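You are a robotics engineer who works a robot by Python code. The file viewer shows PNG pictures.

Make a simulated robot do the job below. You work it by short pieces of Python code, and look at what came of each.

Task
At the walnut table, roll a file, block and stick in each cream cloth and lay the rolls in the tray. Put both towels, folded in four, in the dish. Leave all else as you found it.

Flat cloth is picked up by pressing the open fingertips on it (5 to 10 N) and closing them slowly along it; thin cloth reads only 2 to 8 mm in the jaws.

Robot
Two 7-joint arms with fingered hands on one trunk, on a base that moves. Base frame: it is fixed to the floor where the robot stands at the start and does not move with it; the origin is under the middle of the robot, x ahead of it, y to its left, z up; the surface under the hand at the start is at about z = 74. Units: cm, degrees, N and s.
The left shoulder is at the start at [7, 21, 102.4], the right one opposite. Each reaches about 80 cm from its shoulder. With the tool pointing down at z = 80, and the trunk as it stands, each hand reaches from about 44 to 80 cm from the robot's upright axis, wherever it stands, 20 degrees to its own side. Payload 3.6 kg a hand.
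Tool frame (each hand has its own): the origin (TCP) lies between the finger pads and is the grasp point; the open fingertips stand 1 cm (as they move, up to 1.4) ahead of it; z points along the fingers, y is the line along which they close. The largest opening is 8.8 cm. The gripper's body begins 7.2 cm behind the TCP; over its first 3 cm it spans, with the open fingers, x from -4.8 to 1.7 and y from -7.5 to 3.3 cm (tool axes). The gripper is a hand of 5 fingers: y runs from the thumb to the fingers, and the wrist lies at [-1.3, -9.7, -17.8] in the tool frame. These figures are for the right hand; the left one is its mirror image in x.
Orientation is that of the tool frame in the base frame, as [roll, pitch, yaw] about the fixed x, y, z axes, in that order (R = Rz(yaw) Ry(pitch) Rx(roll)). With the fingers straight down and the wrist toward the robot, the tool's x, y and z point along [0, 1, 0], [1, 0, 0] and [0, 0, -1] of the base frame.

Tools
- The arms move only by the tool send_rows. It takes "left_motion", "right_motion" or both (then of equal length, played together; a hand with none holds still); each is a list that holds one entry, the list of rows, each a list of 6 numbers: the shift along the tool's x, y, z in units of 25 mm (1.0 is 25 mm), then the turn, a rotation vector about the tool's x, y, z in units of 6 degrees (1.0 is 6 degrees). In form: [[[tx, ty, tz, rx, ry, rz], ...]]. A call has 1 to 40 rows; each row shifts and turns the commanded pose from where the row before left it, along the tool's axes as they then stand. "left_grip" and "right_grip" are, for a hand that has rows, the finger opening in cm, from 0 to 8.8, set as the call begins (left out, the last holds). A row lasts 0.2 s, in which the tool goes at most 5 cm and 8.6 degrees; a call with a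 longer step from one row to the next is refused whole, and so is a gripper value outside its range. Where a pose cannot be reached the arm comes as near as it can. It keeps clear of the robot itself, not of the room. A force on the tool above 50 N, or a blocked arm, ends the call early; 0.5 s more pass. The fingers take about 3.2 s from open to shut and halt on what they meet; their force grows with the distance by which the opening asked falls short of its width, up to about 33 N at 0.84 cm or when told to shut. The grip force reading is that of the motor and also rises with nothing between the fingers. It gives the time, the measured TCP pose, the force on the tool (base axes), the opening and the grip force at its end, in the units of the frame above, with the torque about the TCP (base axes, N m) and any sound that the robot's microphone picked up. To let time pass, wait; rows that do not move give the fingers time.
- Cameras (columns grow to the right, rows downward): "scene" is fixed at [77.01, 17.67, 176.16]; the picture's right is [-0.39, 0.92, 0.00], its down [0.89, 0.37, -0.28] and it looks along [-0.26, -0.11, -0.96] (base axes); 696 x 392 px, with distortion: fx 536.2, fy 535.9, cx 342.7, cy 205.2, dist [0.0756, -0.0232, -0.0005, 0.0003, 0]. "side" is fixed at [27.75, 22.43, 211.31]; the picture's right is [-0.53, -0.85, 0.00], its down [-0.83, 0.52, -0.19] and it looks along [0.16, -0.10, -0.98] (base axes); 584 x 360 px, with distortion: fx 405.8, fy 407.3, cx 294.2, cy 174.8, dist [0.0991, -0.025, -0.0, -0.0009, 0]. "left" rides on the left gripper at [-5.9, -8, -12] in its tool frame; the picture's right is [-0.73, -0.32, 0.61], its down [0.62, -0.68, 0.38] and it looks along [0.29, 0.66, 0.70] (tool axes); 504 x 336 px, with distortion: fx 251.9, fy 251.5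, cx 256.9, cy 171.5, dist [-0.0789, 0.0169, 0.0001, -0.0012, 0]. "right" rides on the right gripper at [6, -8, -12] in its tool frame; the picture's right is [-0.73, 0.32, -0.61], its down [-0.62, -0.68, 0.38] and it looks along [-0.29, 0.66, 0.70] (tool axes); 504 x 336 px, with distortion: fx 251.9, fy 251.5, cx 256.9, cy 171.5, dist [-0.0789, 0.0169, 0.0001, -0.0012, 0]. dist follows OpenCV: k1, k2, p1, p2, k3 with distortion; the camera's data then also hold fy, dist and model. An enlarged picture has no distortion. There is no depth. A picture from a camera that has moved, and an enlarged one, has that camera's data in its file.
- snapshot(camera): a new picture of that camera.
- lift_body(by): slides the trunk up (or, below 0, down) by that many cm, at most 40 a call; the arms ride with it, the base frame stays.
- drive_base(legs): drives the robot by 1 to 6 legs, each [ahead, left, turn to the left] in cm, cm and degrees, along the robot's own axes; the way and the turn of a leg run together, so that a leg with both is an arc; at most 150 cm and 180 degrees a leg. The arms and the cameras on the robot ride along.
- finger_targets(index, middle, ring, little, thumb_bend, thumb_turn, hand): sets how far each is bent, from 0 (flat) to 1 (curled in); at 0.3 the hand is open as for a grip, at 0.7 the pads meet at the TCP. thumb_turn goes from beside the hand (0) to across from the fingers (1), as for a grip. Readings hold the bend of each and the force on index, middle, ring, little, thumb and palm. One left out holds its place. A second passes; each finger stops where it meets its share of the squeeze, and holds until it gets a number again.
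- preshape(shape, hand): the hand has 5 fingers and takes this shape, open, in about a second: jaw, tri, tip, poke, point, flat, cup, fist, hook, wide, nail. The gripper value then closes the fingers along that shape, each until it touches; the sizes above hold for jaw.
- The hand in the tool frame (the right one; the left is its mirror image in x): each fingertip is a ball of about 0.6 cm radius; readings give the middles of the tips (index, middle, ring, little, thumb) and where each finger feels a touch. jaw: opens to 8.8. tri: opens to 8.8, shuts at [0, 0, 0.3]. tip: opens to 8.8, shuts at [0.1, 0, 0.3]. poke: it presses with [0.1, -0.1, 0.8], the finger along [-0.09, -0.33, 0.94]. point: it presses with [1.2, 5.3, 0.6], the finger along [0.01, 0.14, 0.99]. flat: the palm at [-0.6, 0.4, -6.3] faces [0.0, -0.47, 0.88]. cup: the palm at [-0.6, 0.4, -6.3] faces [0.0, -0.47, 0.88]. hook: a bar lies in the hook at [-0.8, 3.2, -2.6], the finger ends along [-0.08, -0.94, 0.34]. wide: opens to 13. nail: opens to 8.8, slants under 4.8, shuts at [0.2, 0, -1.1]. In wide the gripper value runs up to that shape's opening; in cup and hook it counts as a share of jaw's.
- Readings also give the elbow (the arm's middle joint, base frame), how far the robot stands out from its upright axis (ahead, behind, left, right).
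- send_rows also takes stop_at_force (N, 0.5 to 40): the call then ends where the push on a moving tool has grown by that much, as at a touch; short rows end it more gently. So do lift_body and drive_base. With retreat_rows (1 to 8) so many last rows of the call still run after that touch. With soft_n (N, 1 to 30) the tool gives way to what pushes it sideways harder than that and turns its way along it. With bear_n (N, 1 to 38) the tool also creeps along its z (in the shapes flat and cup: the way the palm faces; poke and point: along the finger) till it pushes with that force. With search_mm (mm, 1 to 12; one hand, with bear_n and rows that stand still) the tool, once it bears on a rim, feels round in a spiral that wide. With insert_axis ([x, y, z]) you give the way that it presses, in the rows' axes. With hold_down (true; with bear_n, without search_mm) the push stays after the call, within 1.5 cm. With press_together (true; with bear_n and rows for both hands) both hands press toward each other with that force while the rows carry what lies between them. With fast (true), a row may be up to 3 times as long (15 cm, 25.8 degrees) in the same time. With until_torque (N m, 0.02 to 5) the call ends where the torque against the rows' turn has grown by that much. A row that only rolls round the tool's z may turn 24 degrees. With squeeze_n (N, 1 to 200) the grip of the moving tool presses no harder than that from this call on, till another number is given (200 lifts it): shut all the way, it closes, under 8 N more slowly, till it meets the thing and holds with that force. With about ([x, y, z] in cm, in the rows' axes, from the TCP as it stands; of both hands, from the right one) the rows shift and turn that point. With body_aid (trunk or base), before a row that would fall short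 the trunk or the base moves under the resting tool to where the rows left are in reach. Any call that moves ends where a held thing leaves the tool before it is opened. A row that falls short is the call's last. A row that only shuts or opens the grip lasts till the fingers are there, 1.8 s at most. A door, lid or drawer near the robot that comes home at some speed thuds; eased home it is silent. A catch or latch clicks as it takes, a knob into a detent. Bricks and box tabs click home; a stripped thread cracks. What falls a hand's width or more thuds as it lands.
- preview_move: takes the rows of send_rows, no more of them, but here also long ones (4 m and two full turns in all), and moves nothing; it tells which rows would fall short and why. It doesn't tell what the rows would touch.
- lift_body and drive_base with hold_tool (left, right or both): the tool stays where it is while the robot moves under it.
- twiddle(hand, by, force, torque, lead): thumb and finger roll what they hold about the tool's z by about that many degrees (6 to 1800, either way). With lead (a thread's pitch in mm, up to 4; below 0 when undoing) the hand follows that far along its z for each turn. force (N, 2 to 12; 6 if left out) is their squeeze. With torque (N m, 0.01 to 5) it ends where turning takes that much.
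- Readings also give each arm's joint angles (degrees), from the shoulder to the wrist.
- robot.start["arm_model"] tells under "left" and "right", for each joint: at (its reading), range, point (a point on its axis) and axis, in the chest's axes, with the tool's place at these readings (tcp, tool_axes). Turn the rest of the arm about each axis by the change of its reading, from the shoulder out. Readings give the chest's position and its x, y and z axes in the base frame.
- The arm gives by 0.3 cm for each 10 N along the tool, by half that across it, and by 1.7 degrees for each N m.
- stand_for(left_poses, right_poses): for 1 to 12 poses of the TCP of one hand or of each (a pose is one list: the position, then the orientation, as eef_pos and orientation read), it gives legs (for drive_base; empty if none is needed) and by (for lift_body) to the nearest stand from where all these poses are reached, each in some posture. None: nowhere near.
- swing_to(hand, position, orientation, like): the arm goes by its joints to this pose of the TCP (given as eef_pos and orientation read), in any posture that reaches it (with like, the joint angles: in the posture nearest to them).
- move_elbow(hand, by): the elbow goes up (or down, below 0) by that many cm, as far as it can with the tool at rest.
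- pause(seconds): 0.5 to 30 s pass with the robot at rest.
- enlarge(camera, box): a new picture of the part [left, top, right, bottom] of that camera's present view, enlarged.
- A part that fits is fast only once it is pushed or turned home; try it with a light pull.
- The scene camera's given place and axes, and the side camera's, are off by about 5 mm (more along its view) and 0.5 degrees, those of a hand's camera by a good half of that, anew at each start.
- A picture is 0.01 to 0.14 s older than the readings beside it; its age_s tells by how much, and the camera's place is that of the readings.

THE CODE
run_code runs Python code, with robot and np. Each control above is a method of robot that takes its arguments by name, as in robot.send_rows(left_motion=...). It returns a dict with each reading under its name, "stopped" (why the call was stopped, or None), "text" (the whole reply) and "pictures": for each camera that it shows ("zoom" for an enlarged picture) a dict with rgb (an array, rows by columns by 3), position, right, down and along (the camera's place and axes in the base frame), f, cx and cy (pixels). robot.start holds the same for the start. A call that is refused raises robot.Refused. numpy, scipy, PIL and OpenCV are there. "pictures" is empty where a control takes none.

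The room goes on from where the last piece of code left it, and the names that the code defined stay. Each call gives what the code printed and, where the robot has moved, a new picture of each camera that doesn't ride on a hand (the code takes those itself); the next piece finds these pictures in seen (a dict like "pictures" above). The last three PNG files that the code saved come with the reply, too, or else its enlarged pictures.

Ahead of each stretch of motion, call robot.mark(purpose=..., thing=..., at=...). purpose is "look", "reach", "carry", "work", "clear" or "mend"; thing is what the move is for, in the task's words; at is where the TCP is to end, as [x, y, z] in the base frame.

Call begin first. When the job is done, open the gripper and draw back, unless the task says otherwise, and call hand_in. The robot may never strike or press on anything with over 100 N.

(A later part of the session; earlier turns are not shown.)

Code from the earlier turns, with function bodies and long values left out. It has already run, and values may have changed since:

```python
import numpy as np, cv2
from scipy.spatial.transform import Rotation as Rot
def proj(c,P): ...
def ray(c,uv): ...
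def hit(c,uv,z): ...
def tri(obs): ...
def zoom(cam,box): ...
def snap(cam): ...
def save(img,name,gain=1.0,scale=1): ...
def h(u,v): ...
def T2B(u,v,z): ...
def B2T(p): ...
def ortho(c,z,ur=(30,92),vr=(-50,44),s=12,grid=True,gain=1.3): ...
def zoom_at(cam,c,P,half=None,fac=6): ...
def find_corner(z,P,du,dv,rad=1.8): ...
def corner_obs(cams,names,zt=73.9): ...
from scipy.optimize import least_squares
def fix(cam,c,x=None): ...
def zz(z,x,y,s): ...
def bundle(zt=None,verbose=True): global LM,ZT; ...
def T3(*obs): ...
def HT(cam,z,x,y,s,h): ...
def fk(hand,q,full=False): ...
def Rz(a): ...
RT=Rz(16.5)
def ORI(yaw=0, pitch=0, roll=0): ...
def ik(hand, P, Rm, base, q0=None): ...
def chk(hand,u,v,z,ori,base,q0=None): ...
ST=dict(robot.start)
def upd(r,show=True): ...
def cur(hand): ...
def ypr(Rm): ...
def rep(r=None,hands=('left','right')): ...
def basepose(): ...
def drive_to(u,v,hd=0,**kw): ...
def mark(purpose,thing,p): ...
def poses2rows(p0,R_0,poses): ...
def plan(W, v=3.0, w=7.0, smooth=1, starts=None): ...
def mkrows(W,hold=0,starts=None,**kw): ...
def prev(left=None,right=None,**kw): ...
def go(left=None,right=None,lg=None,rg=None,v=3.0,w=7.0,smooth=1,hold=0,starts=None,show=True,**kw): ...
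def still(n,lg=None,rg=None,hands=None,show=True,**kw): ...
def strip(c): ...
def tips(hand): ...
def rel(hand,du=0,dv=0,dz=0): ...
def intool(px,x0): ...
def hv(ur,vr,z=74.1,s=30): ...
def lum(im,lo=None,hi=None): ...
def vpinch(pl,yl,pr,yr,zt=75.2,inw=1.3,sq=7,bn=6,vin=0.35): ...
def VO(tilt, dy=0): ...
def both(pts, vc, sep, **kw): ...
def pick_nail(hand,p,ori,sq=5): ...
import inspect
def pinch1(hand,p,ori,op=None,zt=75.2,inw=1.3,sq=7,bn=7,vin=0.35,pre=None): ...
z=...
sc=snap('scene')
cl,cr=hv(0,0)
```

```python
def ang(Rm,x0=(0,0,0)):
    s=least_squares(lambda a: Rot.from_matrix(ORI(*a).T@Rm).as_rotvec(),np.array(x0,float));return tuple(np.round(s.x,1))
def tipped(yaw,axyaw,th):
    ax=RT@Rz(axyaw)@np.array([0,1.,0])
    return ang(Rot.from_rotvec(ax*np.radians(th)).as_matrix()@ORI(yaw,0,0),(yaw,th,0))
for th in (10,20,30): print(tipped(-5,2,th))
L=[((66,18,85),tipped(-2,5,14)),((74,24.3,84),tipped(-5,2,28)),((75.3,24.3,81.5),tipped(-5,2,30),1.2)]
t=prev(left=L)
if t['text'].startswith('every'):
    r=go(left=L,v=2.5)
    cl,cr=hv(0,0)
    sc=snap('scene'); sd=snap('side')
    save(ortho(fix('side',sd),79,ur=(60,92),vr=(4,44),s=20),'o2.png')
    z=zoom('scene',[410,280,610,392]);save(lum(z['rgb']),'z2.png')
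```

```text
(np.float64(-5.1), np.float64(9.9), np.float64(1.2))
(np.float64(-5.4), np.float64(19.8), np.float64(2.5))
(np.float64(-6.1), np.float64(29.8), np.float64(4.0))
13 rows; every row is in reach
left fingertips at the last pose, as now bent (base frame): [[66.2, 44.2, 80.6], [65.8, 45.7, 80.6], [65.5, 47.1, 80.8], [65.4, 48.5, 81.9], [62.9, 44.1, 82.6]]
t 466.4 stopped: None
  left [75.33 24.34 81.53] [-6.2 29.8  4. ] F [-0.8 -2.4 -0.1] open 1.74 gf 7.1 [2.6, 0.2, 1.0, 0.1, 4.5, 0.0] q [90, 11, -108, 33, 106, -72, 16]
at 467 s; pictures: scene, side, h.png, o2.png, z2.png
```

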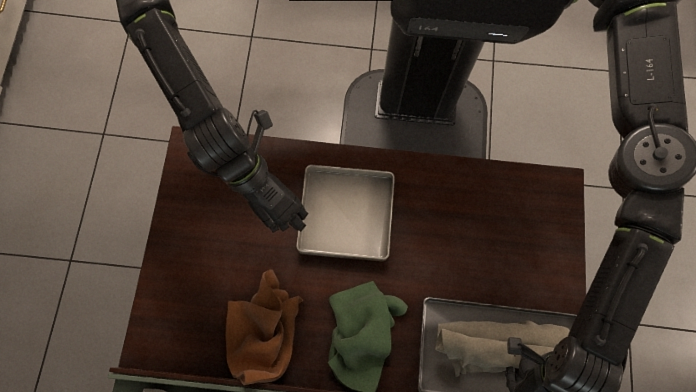

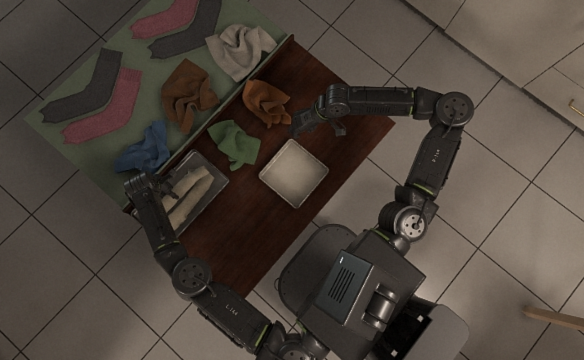

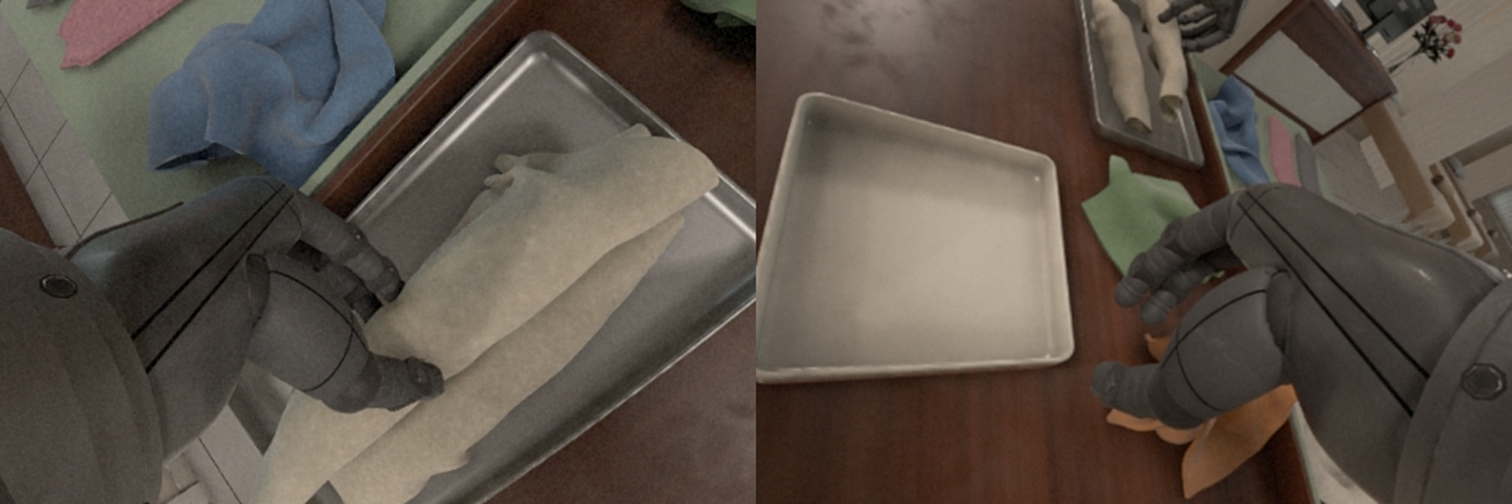

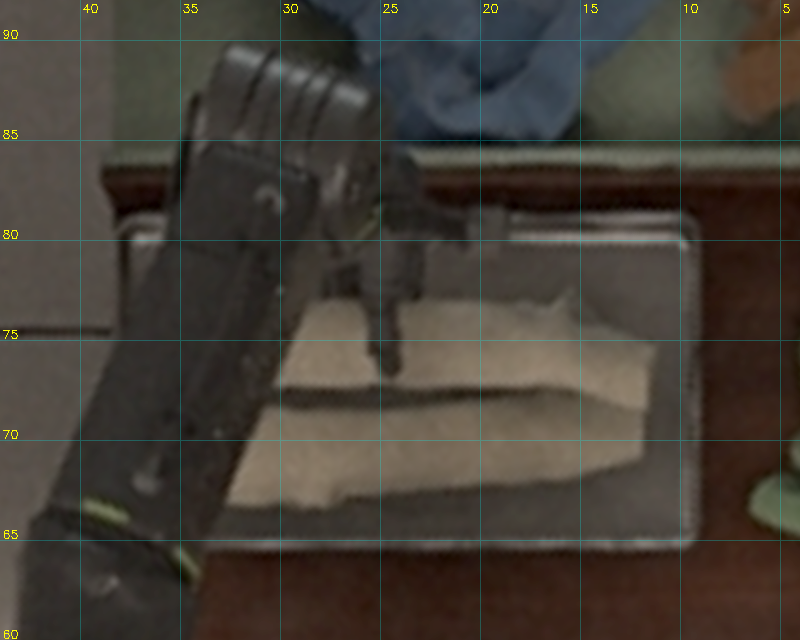

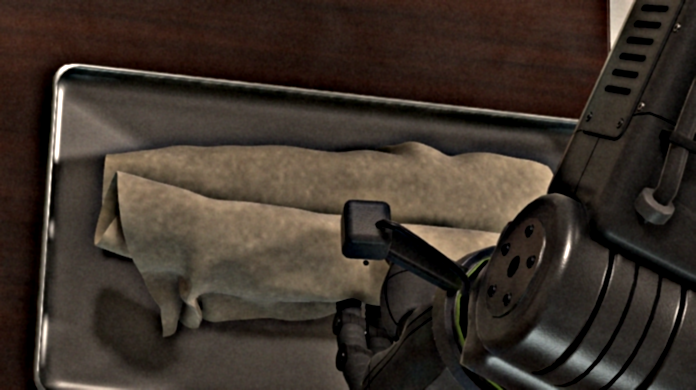

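```python
L=[((75.5,24.3,78.9),tipped(-5,2,30),0.8),((77.0,24.3,77.7),tipped(-5,2,27),0.5),((78.0,24.3,77.0),tipped(-5,2,22),0.4),((78.3,24.3,76.1),tipped(-5,2,20),0.3)]
t=prev(left=L)
if t['text'].startswith('every'):
    r=go(left=L,stop_at_force=4)
    print(tips('left'))
    cl,cr=hv(0,0)
    sc=snap('scene'); sd=snap('side')
    save(ortho(fix('side',sd),76,ur=(60,92),vr=(4,44),s=20),'o2.png')
    z=zoom('scene',[410,280,610,392]);save(lum(z['rgb']),'z2.png')
```

```text
16 rows; every row is in reach
left fingertips at the last pose, as now bent (base frame): [[69.3, 45.1, 75.3], [68.9, 46.6, 75.3], [68.5, 47.9, 75.6], [68.2, 49.2, 76.7], [65.6, 44.9, 76.7]]
t 473.2 stopped: stopped in row 14 (left hand): the force on the tool changed by as much as was asked; the commanded pose now lies on the row's line, as far along as the tool got
  left [78.11 24.21 76.99] [-5.6 21.2  2.7] F [-0.8 -1.5  1.4] open 1.7 gf 6.9 [2.2, 0.1, 1.3, 0.1, 4.2, 0.0] q [85, 8, -110, 28, 104, -60, 15]
[[78.94932152 23.67164057 76.2836926 ]
 [79.10265626 25.04124614 76.19611946]
 [79.14930816 26.36791961 76.53723689]
 [79.22742787 27.74543812 77.63843627]
 [75.35183706 24.48457584 77.68916115]]
at 474 s; pictures: scene, side, h.png, o2.png, z2.png
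```

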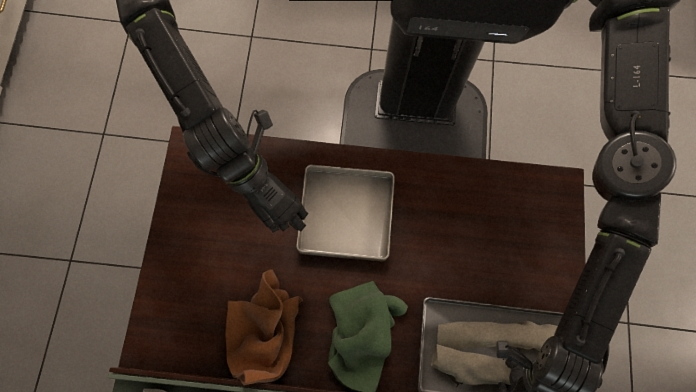

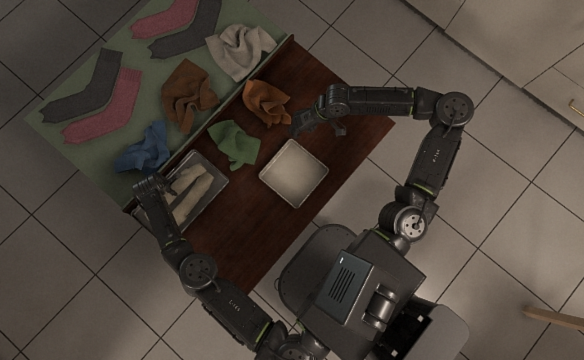

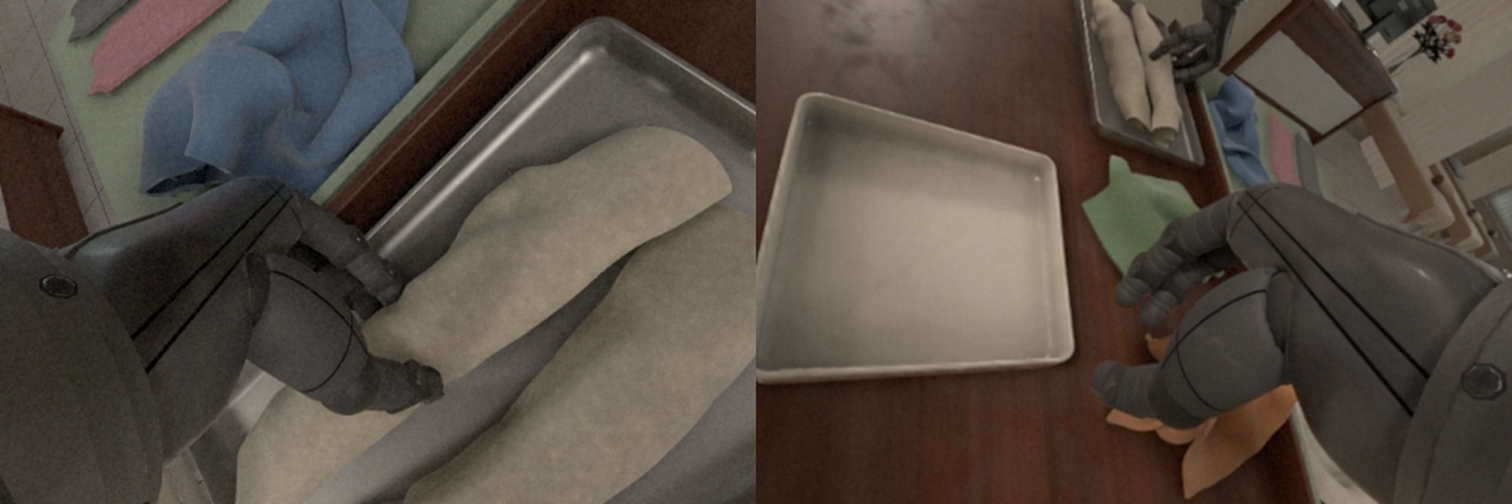

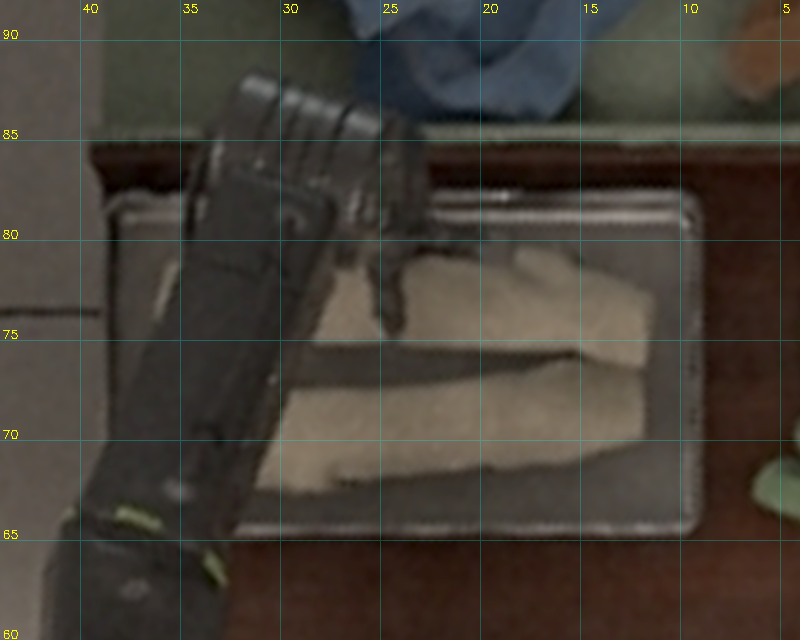

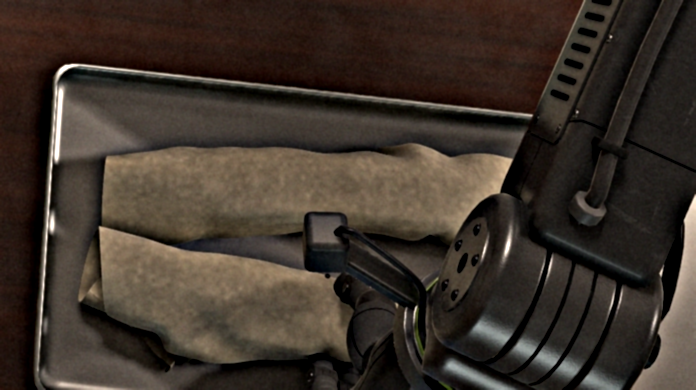

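```python
print(ST['left_bend'],ST['left_fingertips'])
mark('clear','roll',(76,24,84))
b=ST['left_bend']
r=upd(robot.finger_targets(hand='left',index=0.52,middle=0.52,ring=0.52,little=0.52,thumb_bend=-0.1) if False else robot.pause(seconds=0.5),False) if False else None
```

```text
[0.65, 0.65, 0.67, 0.71, 0.55, 1.0] [[-0.44, 1.08, 0.36], [0.94, 1.13, 0.37], [2.25, 0.93, 0.02], [3.58, 0.48, -1.05], [0.02, -2.84, 0.35]]
at 474 s; pictures: none, as the robot has not moved
```

```python
r=upd(robot.finger_targets(hand='left',index=0.56,middle=0.56,ring=0.56,little=0.6,thumb_bend=0.44))
print(tips('left'))
r=go(left=[((78.0,24.2,79),(-5.6,18,2.7),0.8),((76,24,83),(-10,8,2),1.6),((66,24,88),(-40,0,0))])
cl,cr=hv(0,0)
sc=snap('scene'); sd=snap('side')
z=zoom('scene',[410,280,610,392]);save(lum(z['rgb']),'z2.png')
z=zoom('right',[205,10,315,120]);save(lum(z['rgb']),'z1.png')
```

```text
t 478.4 stopped: None
  left [77.98 24.26 77.02] [-5.5 20.8  2.5] F [-1.1 -2.  -0.1] open 4.18 gf 0.4 [0.0, 0.4, 0.0, 0.0, 0.0, 0.0] q [85, 10, -110, 32, 103, -59, 17]
  right [ 55.61 -16.71  88.96] [55.3 -0.1  0. ] F [ 0.5 -0.6  0.7] open 2.48 gf 0.0 [0.0, 0.1, 0.0, 0.1, 0.0, 0.1] q [113, 79, -116, 117, 106, -50, -24]
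[[79.77118688 23.56047275 75.9146179 ]
 [79.9973323  24.97963495 75.95382141]
 [80.10096075 26.41484888 76.14675173]
 [80.37976169 27.51778942 77.1644905 ]
 [74.65036138 24.84305744 78.08420836]]
t 482.0 stopped: None
  left [65.96 24.02 88.01] [-39.7   0.2   0.1] F [ 0.2 -0.6 -0.5] open 4.18 gf 0.0 [0.0, 0.0, 0.0, 0.0, 0.0, 0.0] q [107, 46, -115, 102, 88, -40, 18]
at 482 s; pictures: scene, side, h.png, z2.png, z1.png
```

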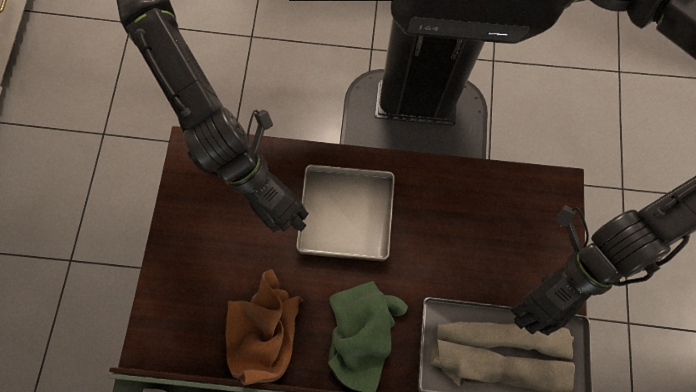

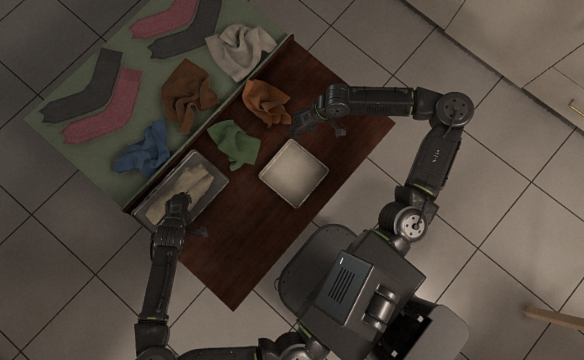

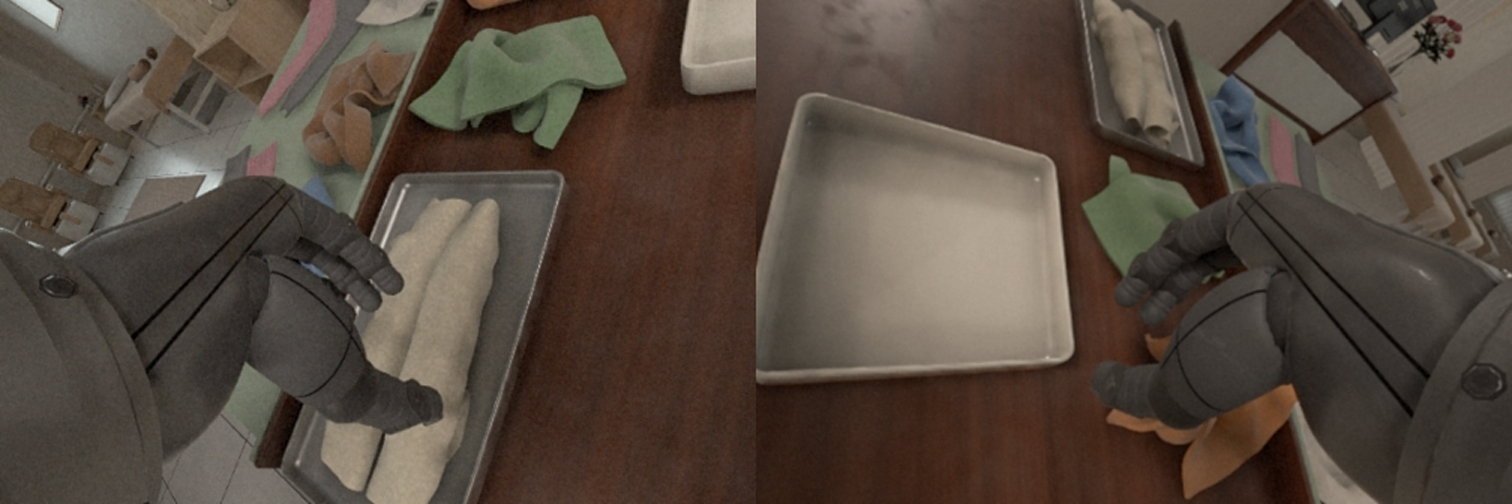

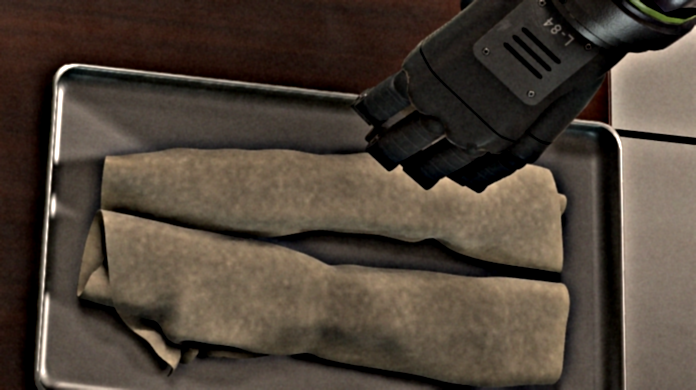

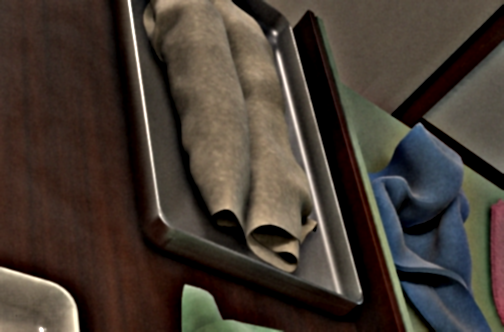

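```python
z=zoom('scene',[300,270,440,392]);save(lum(z['rgb']),'z1.png',1,1.3)
z=zoom('left',[265,0,435,110]);save(lum(z['rgb']),'z2.png',1,2)
save(ortho(fix('side',sd),75,ur=(58,88),vr=(-30,12),s=24),'o2.png')
```

```text
at 482 s; pictures: z1.png, z2.png, o2.png
```

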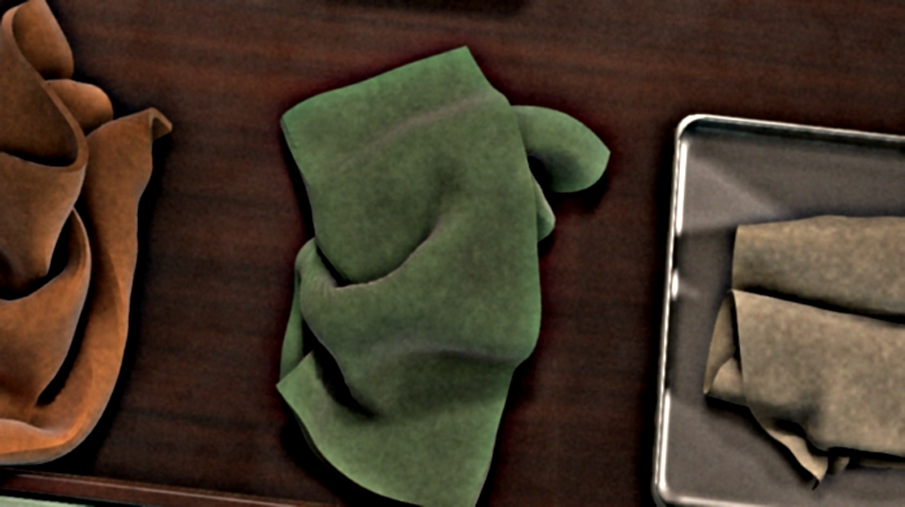

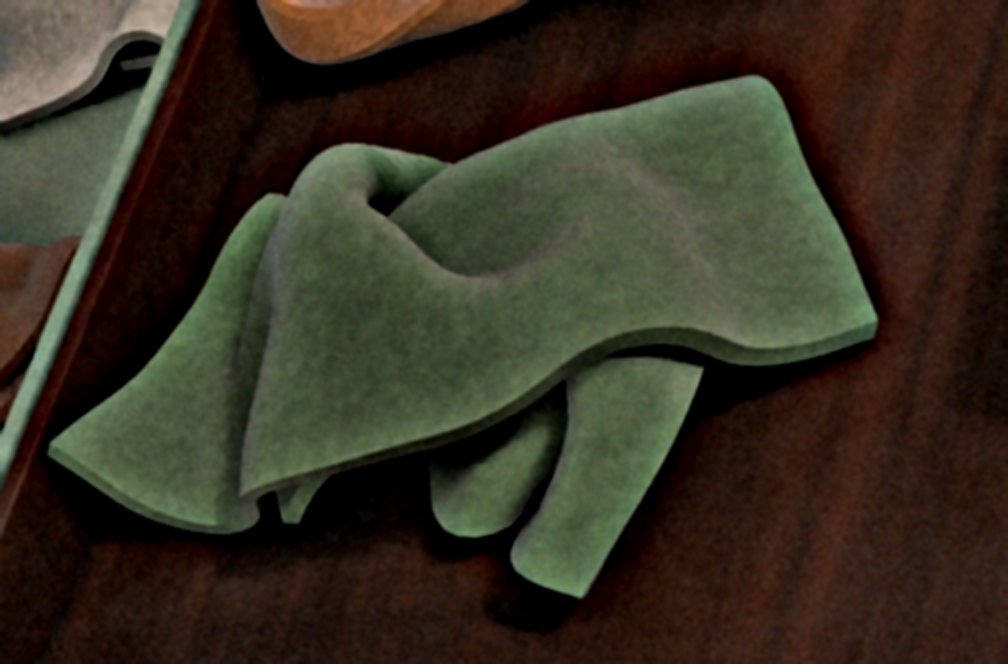

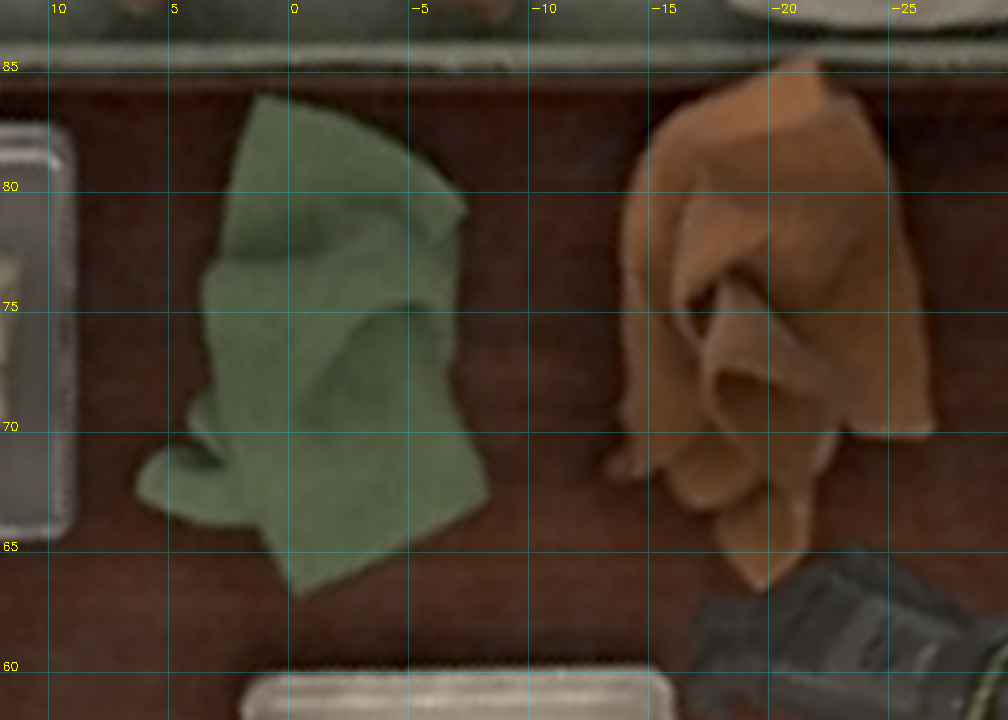

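```python
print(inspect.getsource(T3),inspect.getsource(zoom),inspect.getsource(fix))
zs=zoom('scene',[300,270,440,392]); zl=zoom('left',[265,0,435,110]); zd=zoom('side',[195,105,275,185]);save(lum(zd['rgb']),'z1.png',1,1.5)
zr=zoom('right',[205,90,315,200]);save(lum(zr['rgb']),'z2.png',1,1.5)
print('P1',T3(('scene',zs,466,46,1.3),('left',zl,877,319,2)))
print('fold',T3(('scene',zs,282,120,1.3),('left',zl,765,80,2)))
print('P4',T3(('scene',zs,610,153,1.3),('left',zl,583,597,2)))
print('Z',T3(('scene',zs,530,355,1.3),('left',zl,241,497,2)))
for z_ in (74.4,75.5,76.5): print('P2',HT('left',zl,50,445,2,z_))
```

```text
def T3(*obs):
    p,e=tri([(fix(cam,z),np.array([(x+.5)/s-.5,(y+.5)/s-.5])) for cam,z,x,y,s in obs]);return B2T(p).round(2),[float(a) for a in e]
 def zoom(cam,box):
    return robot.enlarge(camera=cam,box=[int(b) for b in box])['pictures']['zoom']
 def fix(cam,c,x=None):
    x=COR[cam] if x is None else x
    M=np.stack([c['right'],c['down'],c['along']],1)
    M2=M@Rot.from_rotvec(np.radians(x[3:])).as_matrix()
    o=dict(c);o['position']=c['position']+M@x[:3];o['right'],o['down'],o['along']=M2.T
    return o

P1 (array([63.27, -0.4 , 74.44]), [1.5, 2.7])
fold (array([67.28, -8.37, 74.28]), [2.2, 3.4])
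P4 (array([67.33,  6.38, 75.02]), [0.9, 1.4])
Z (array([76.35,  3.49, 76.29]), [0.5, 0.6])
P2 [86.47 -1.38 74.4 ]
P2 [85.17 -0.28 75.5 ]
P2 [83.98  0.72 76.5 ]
at 482 s; pictures: z1.png, z2.png
```

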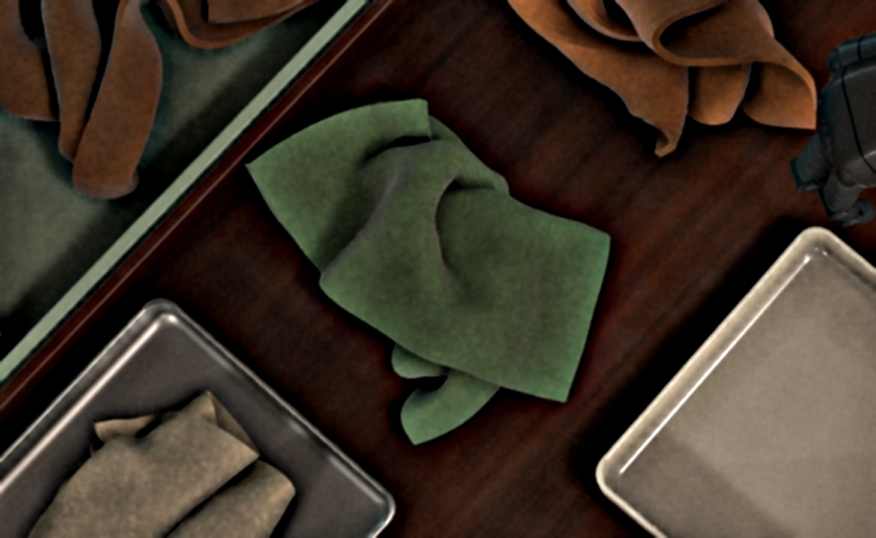

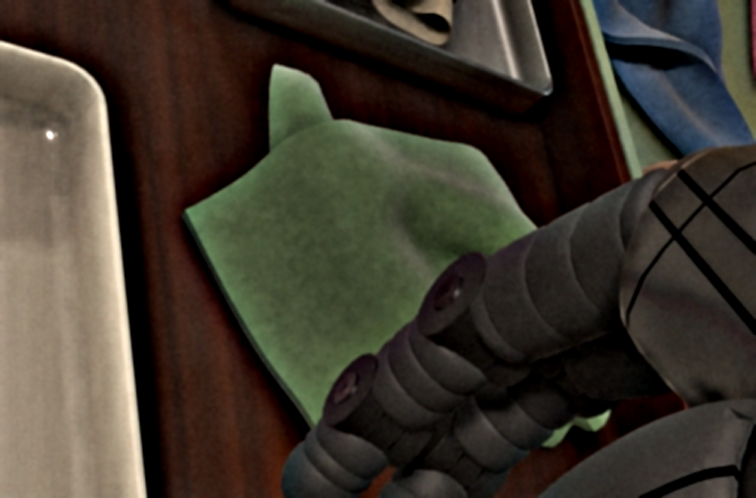

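```python
print('P2',T3(('side',zd,246,165,1.5),('left',zl,50,447,2)))
print('Z',T3(('side',zd,319,280,1.5),('left',zl,241,497,2)))
print('P1',T3(('side',zd,566,402,1.5),('left',zl,877,319,2),('right',zr,185,211,1.5)))
print('farfold',T3(('side',zd,426,99,1.5),('scene',zs,277,386,1.3)))
for z_ in (75,76,77):
    print(z_,[HT('left',zl,x,y,2,z_)[:2].round(1) for x,y in [(130,375),(190,300),(130,497),(210,525)]], [HT('side',zd,x,y,1.5,z_)[:2].round(1) for x,y in [(300,128),(360,105),(280,220)]])
```

```text
P2 (array([83.01,  1.5 , 77.23]), [0.8, 1.2])
Z (array([76.45,  3.35, 76.13]), [0.7, 1.2])
P1 (array([63.34, -0.54, 74.22]), [2.4, 1.7, 2.6])
farfold (array([78.78, -7.18, 76.48]), [0.8, 1.2])
75 [array([83.5, -3. ]), array([82.2, -5.4]), array([81.5,  1.8]), array([78.2,  3.2])] [array([83.1, -2. ]), array([81.6, -5. ]), array([80.4,  2.2])]
76 [array([82.4, -1.9]), array([81.1, -4.3]), array([80.5,  2.7]), array([77.3,  4. ])] [array([82.7, -1.9]), array([81.2, -4.8]), array([80.1,  2.3])]
77 [array([81.3, -0.8]), array([80.1, -3.1]), array([79.5,  3.6]), array([76.4,  4.9])] [array([82.3, -1.8]), array([80.9, -4.7]), array([79.8,  2.4])]
at 482 s; pictures: none, as the robot has not moved
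```

```python
mark('reach','green towel',(65.3,-2.2,75.3))
upd(robot.preshape(shape='tri',hand='left'),False)
L=[((64,8,85),(-60,0,-6)),((65.3,-2.1,81),(-66,0,-10)),((65.3,-2.1,77.6),(-66,0,-10),1.4)]
R=[((58,-19,89),(58,0,0)),((60,-20,88),(60,0,0)),((61,-20,88),(60,0,0))]
t=prev(left=L)
if t['text'].startswith('every'):
    r=go(left=L,lg=3.0)
    print(tips('left'))
    cl,cr=hv(0,0)
    for x in (74.4,): print(x)
```

```text
14 rows; every row is in reach
left fingertips at the last pose, as now bent (base frame): [[65.8, 12.6, 77.2], [67.0, 13.3, 77.5], [63.8, 17.8, 82.4], [64.4, 18.5, 83.2], [60.0, 20.3, 77.6]]
t 486.4 stopped: None
  left [65.37 -2.2  77.64] [-65.9  -0.2  -9.8] F [ 0.1 -0.   0.1] open 3.0 gf 0.0 [0.0, 0.1, 0.1, 0.1, 0.0, 0.1] q [91, 4, -114, 76, 76, -32, 16]
[[65.67505746 -4.4043974  77.18502577]
 [66.86901209 -3.81554156 77.41463661]
 [66.27324534 -1.09389567 82.64810636]
 [67.00440923 -0.76491827 83.29399586]
 [64.48955328 -0.15770684 77.46484551]]
74.4
at 486 s; pictures: scene, side, h.png
```

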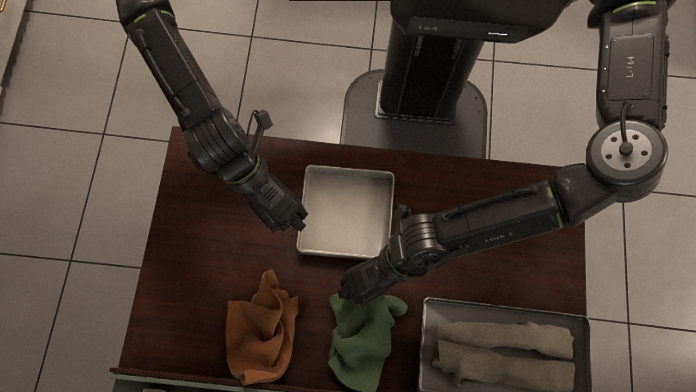

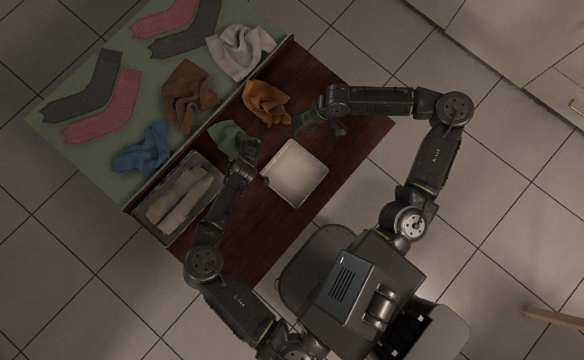

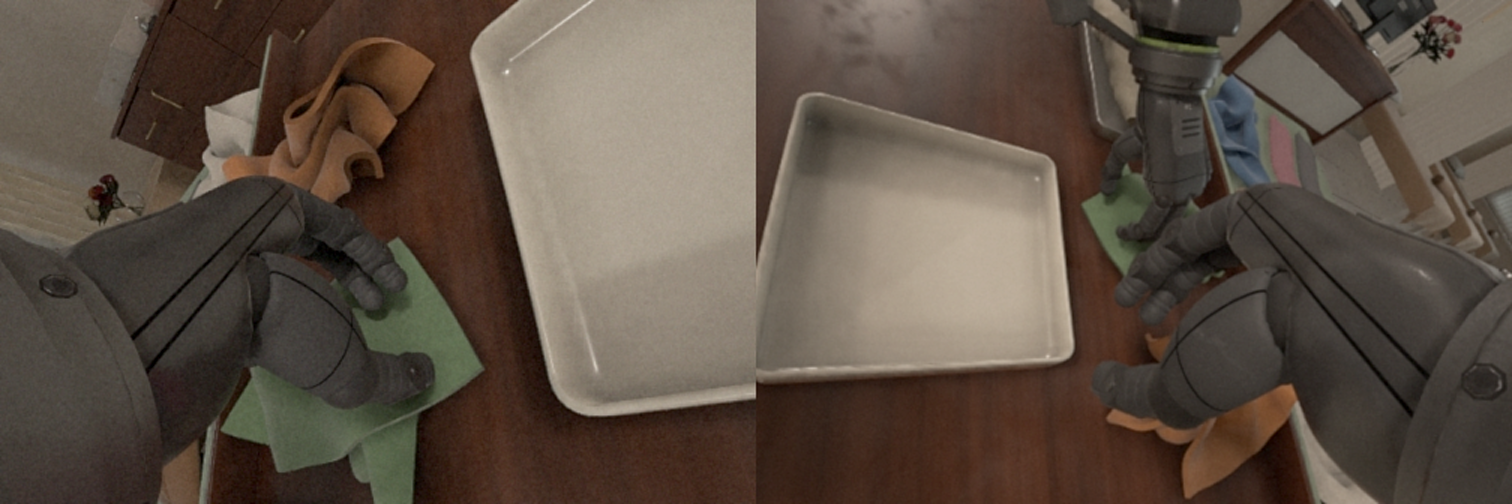

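```python
for x,y in [(484,369),(444,305),(399,238),(417,413),(415,460)]: print(HT('left',cl,x,y,1.5,74.3))
```

```text
[63.35 -0.21 74.3 ]
[65.08 -3.56 74.3 ]
[67.78 -8.45 74.3 ]
[67.35  1.26 74.3 ]
[67.67  3.32 74.3 ]
at 486 s; pictures: none, as the robot has not moved
```

```python
r=pinch1('left',(65.85,-2.3),(-64,0,-10),zt=75.5,bn=7,inw=1.3,sq=9)
p,_=cur('left')
mark('work','green towel',(57,4,83))
r=go(left=[((p[0]-0.5,p[1]+0.3,78.5),(-64,0,-10))],v=1.0,smooth=0)
print(ST['left_fingertips'])
cl,cr=hv(0,0)
```

```text
t 489.1 stopped: None
  left [65.85 -2.29 75.46] [-64.2  -0.3 -10. ] F [0.2 0.3 5.3] open 2.89 gf 0.0 [0.1, 0.0, 0.1, 0.0, 0.1, 0.0] q [88, 2, -115, 73, 72, -31, 18]
t 491.4 stopped: None
  left [66.47 -3.43 75.46] [-64.2  -0.2 -10.1] F [-0.5  0.6  6.4] open 0.0 gf 9.0 [0.1, 0.1, 0.0, 0.0, 0.1, 0.1] q [87, 0, -114, 69, 75, -31, 15]
  right [ 55.58 -16.71  88.98] [55.3 -0.2  0. ] F [ 0.5 -0.8  0.7] open 2.48 gf 0.2 [0.0, 0.0, 0.0, 0.0, 0.0, 0.1] q [113, 79, -117, 117, 106, -50, -24]
[[-0.74, -0.13, 0.25], [0.75, 0.27, 0.34], [2.11, -0.62, -5.05], [3.04, -0.74, -5.59], [0.21, -1.18, 0.3]]
t 492.9 stopped: None
  left [65.95 -3.12 78.18] [-63.8   0.4 -10.2] F [-0.2 -0.4  0. ] open 0.0 gf 9.4 [0.1, 0.1, 0.0, 0.0, 0.1, 0.1] q [90, 2, -112, 74, 75, -34, 17]
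[[-0.74, -0.13, 0.25], [0.75, 0.3, 0.39], [2.09, -0.35, -5.5], [3.13, -0.45, -5.85], [0.21, -1.18, 0.3]]
at 493 s; pictures: scene, side, h.png
```

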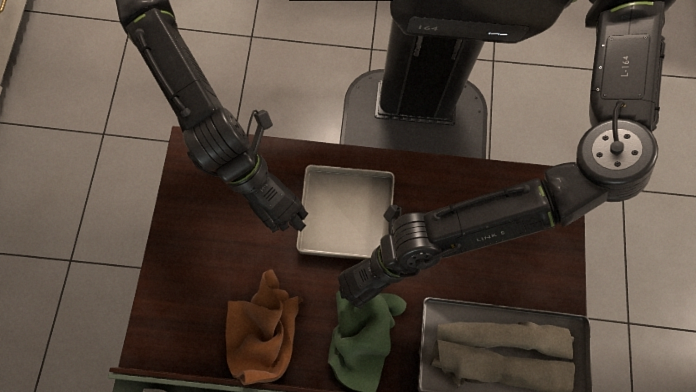

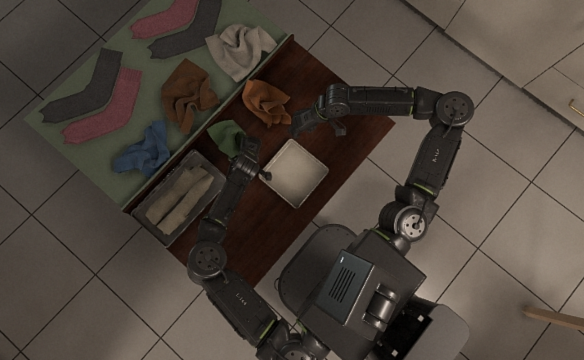

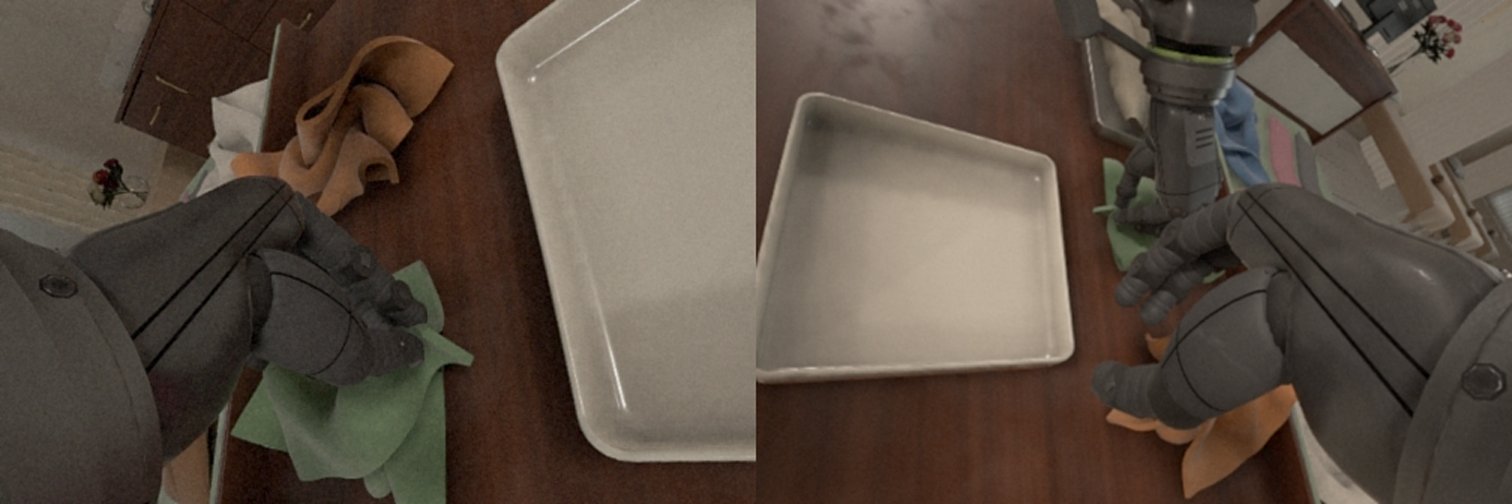

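```python
L=[((62,1,82),(-70,0,-10)),((55.5,9,83),(-80,0,-8))]
r=go(left=L,v=1.8)
cl,cr=hv(0,0)
sc=snap('scene'); sd=snap('side')
zs=zoom('scene',[310,230,470,392]);save(lum(zs['rgb']),'z1.png',1,1.5)
zd=zoom('side',[190,110,290,210]);save(lum(zd['rgb']),'z2.png',1,1.5)
```

```text
t 495.8 stopped: None
  left [55.52  9.   82.95] [-79.9  -0.2  -8. ] F [ 0.2 -0.4 -0.3] open 0.0 gf 9.0 [0.0, 0.0, 0.0, 0.1, 0.0, 0.1] q [101, 30, -115, 113, 80, -31, 5]
at 496 s; pictures: scene, side, h.png, z1.png, z2.png
```

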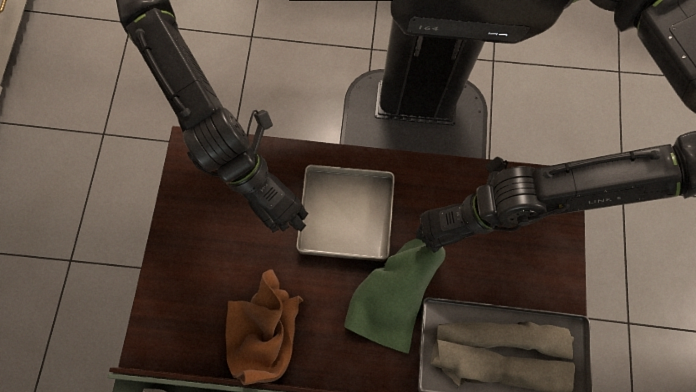

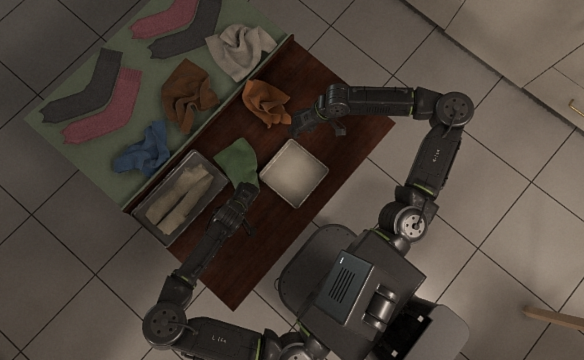

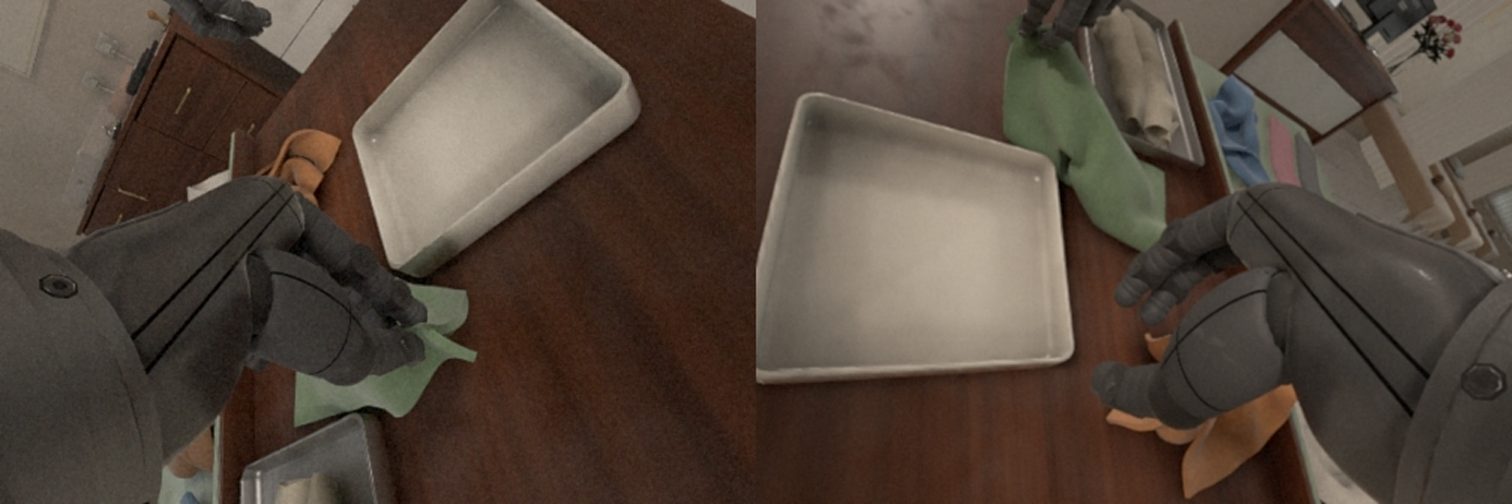

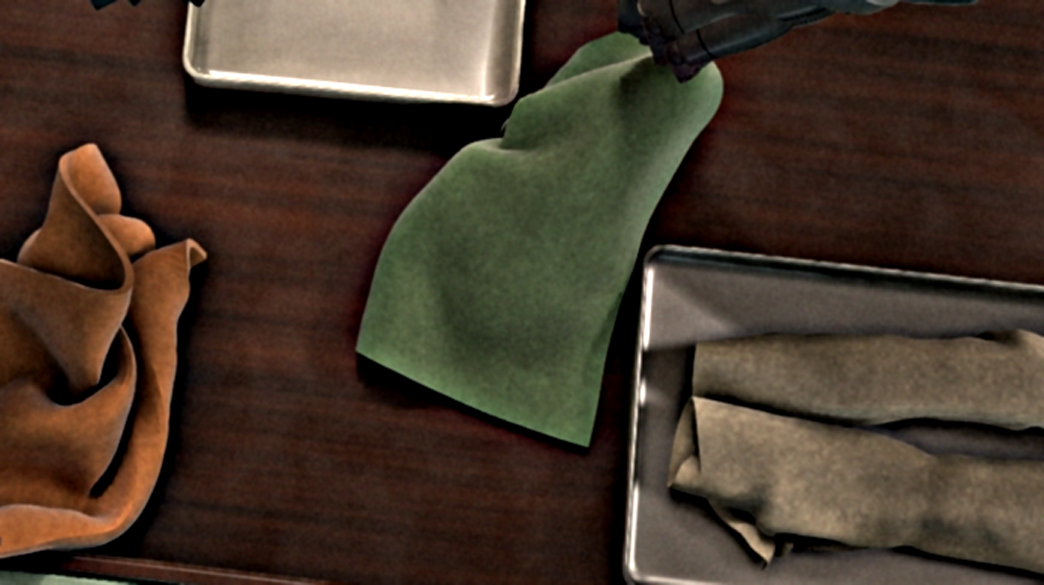

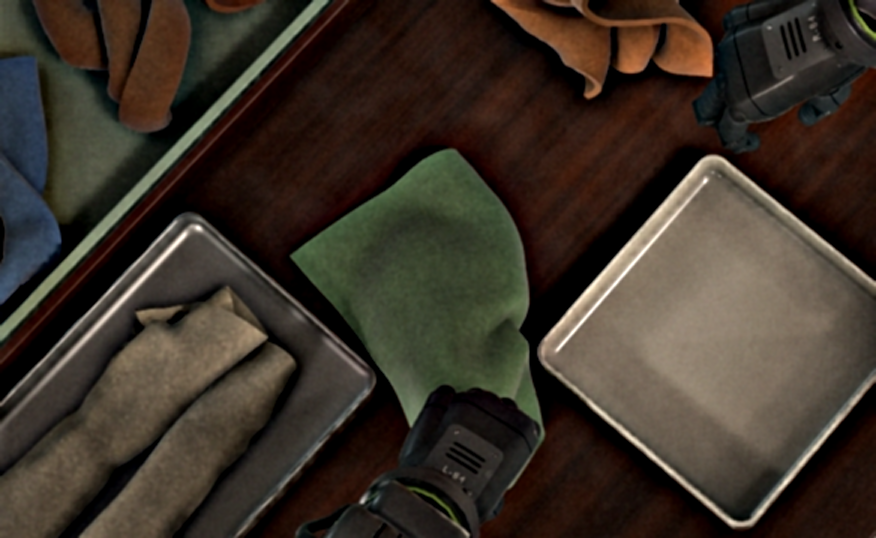

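```python
zl=zoom('left',[180,220,290,300]);save(lum(zl['rgb']),'z1.png',1,1.8)
zr=zoom('right',[195,70,295,180]);save(lum(zr['rgb']),'z2.png',1,1.8)
print('P2',T3(('side',zd,290,256,1.5),('scene',zs,589,445,1.5),('left',cl,295,426,1.5)))
print('fold',T3(('side',zd,452,149,1.5),('scene',zs,356,350,1.5)))
for x,y in [(520,420),(440,385),(600,380),(620,300)]: print(HT('scene',zs,x,y,1.5,75))
```

```text
P2 (array([75.49,  7.2 , 74.71]), [1.1, 0.5, 1.2])
fold (array([72.25, -4.9 , 75.4 ]), [0.9, 1.0])
[74.68  3.59 75.  ]
[73.43 -0.57 75.  ]
[72.28  7.43 75.  ]
[68.2   8.15 75.  ]
at 496 s; pictures: z1.png, z2.png
```

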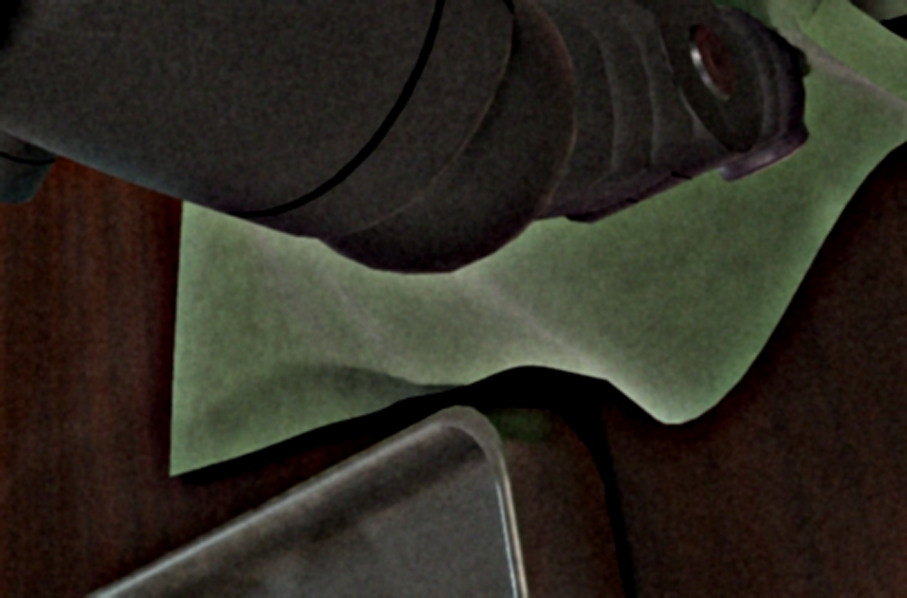

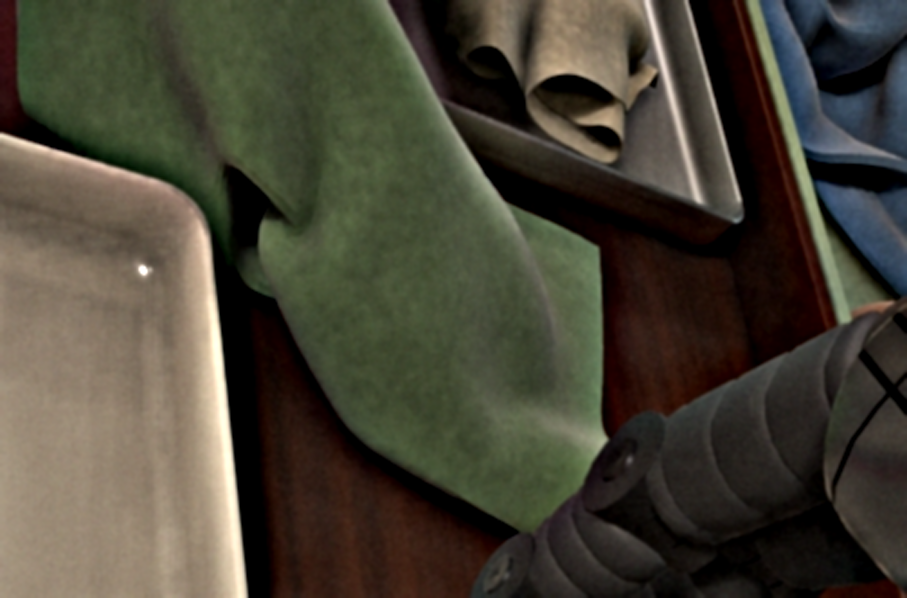

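```python
mark('reach','green towel',(73.5,4.4,75.4))
R=[((68,-5,86),(75,0,8)),((73.5,4.3,81.5),(85,0,12)),((73.5,4.3,78),(85,0,12),1.4)]
t=prev(right=R)
if t['text'].startswith('every'):
    r=go(right=R,rg=3.0)
    print(tips('right'))
    cl,cr=hv(0,0)
```

```text
15 rows; every row is in reach
right fingertips at the last pose, as now bent (base frame): [[68.2, 26.7, 77.6], [69.6, 27.0, 77.9], [70.4, 24.7, 83.1], [71.2, 24.7, 83.7], [69.7, 23.2, 77.8]]
t 499.6 stopped: None
  right [73.53  4.36 78.02] [85.   0.2 12.2] F [ 0.2 -0.2  0.6] open 2.92 gf 0.0 [0.1, 0.1, 0.0, 0.1, 0.1, 0.0] q [84, 24, -103, 63, 119, -42, -64]
[[72.99543834  6.44020057 77.56267854]
 [74.48362643  6.34018547 77.90545132]
 [74.5356034   3.68280326 83.03033358]
 [75.24070104  3.55295064 83.7987577 ]
 [73.44167355  2.16524134 77.80557298]]
at 500 s; pictures: scene, side, h.png
```

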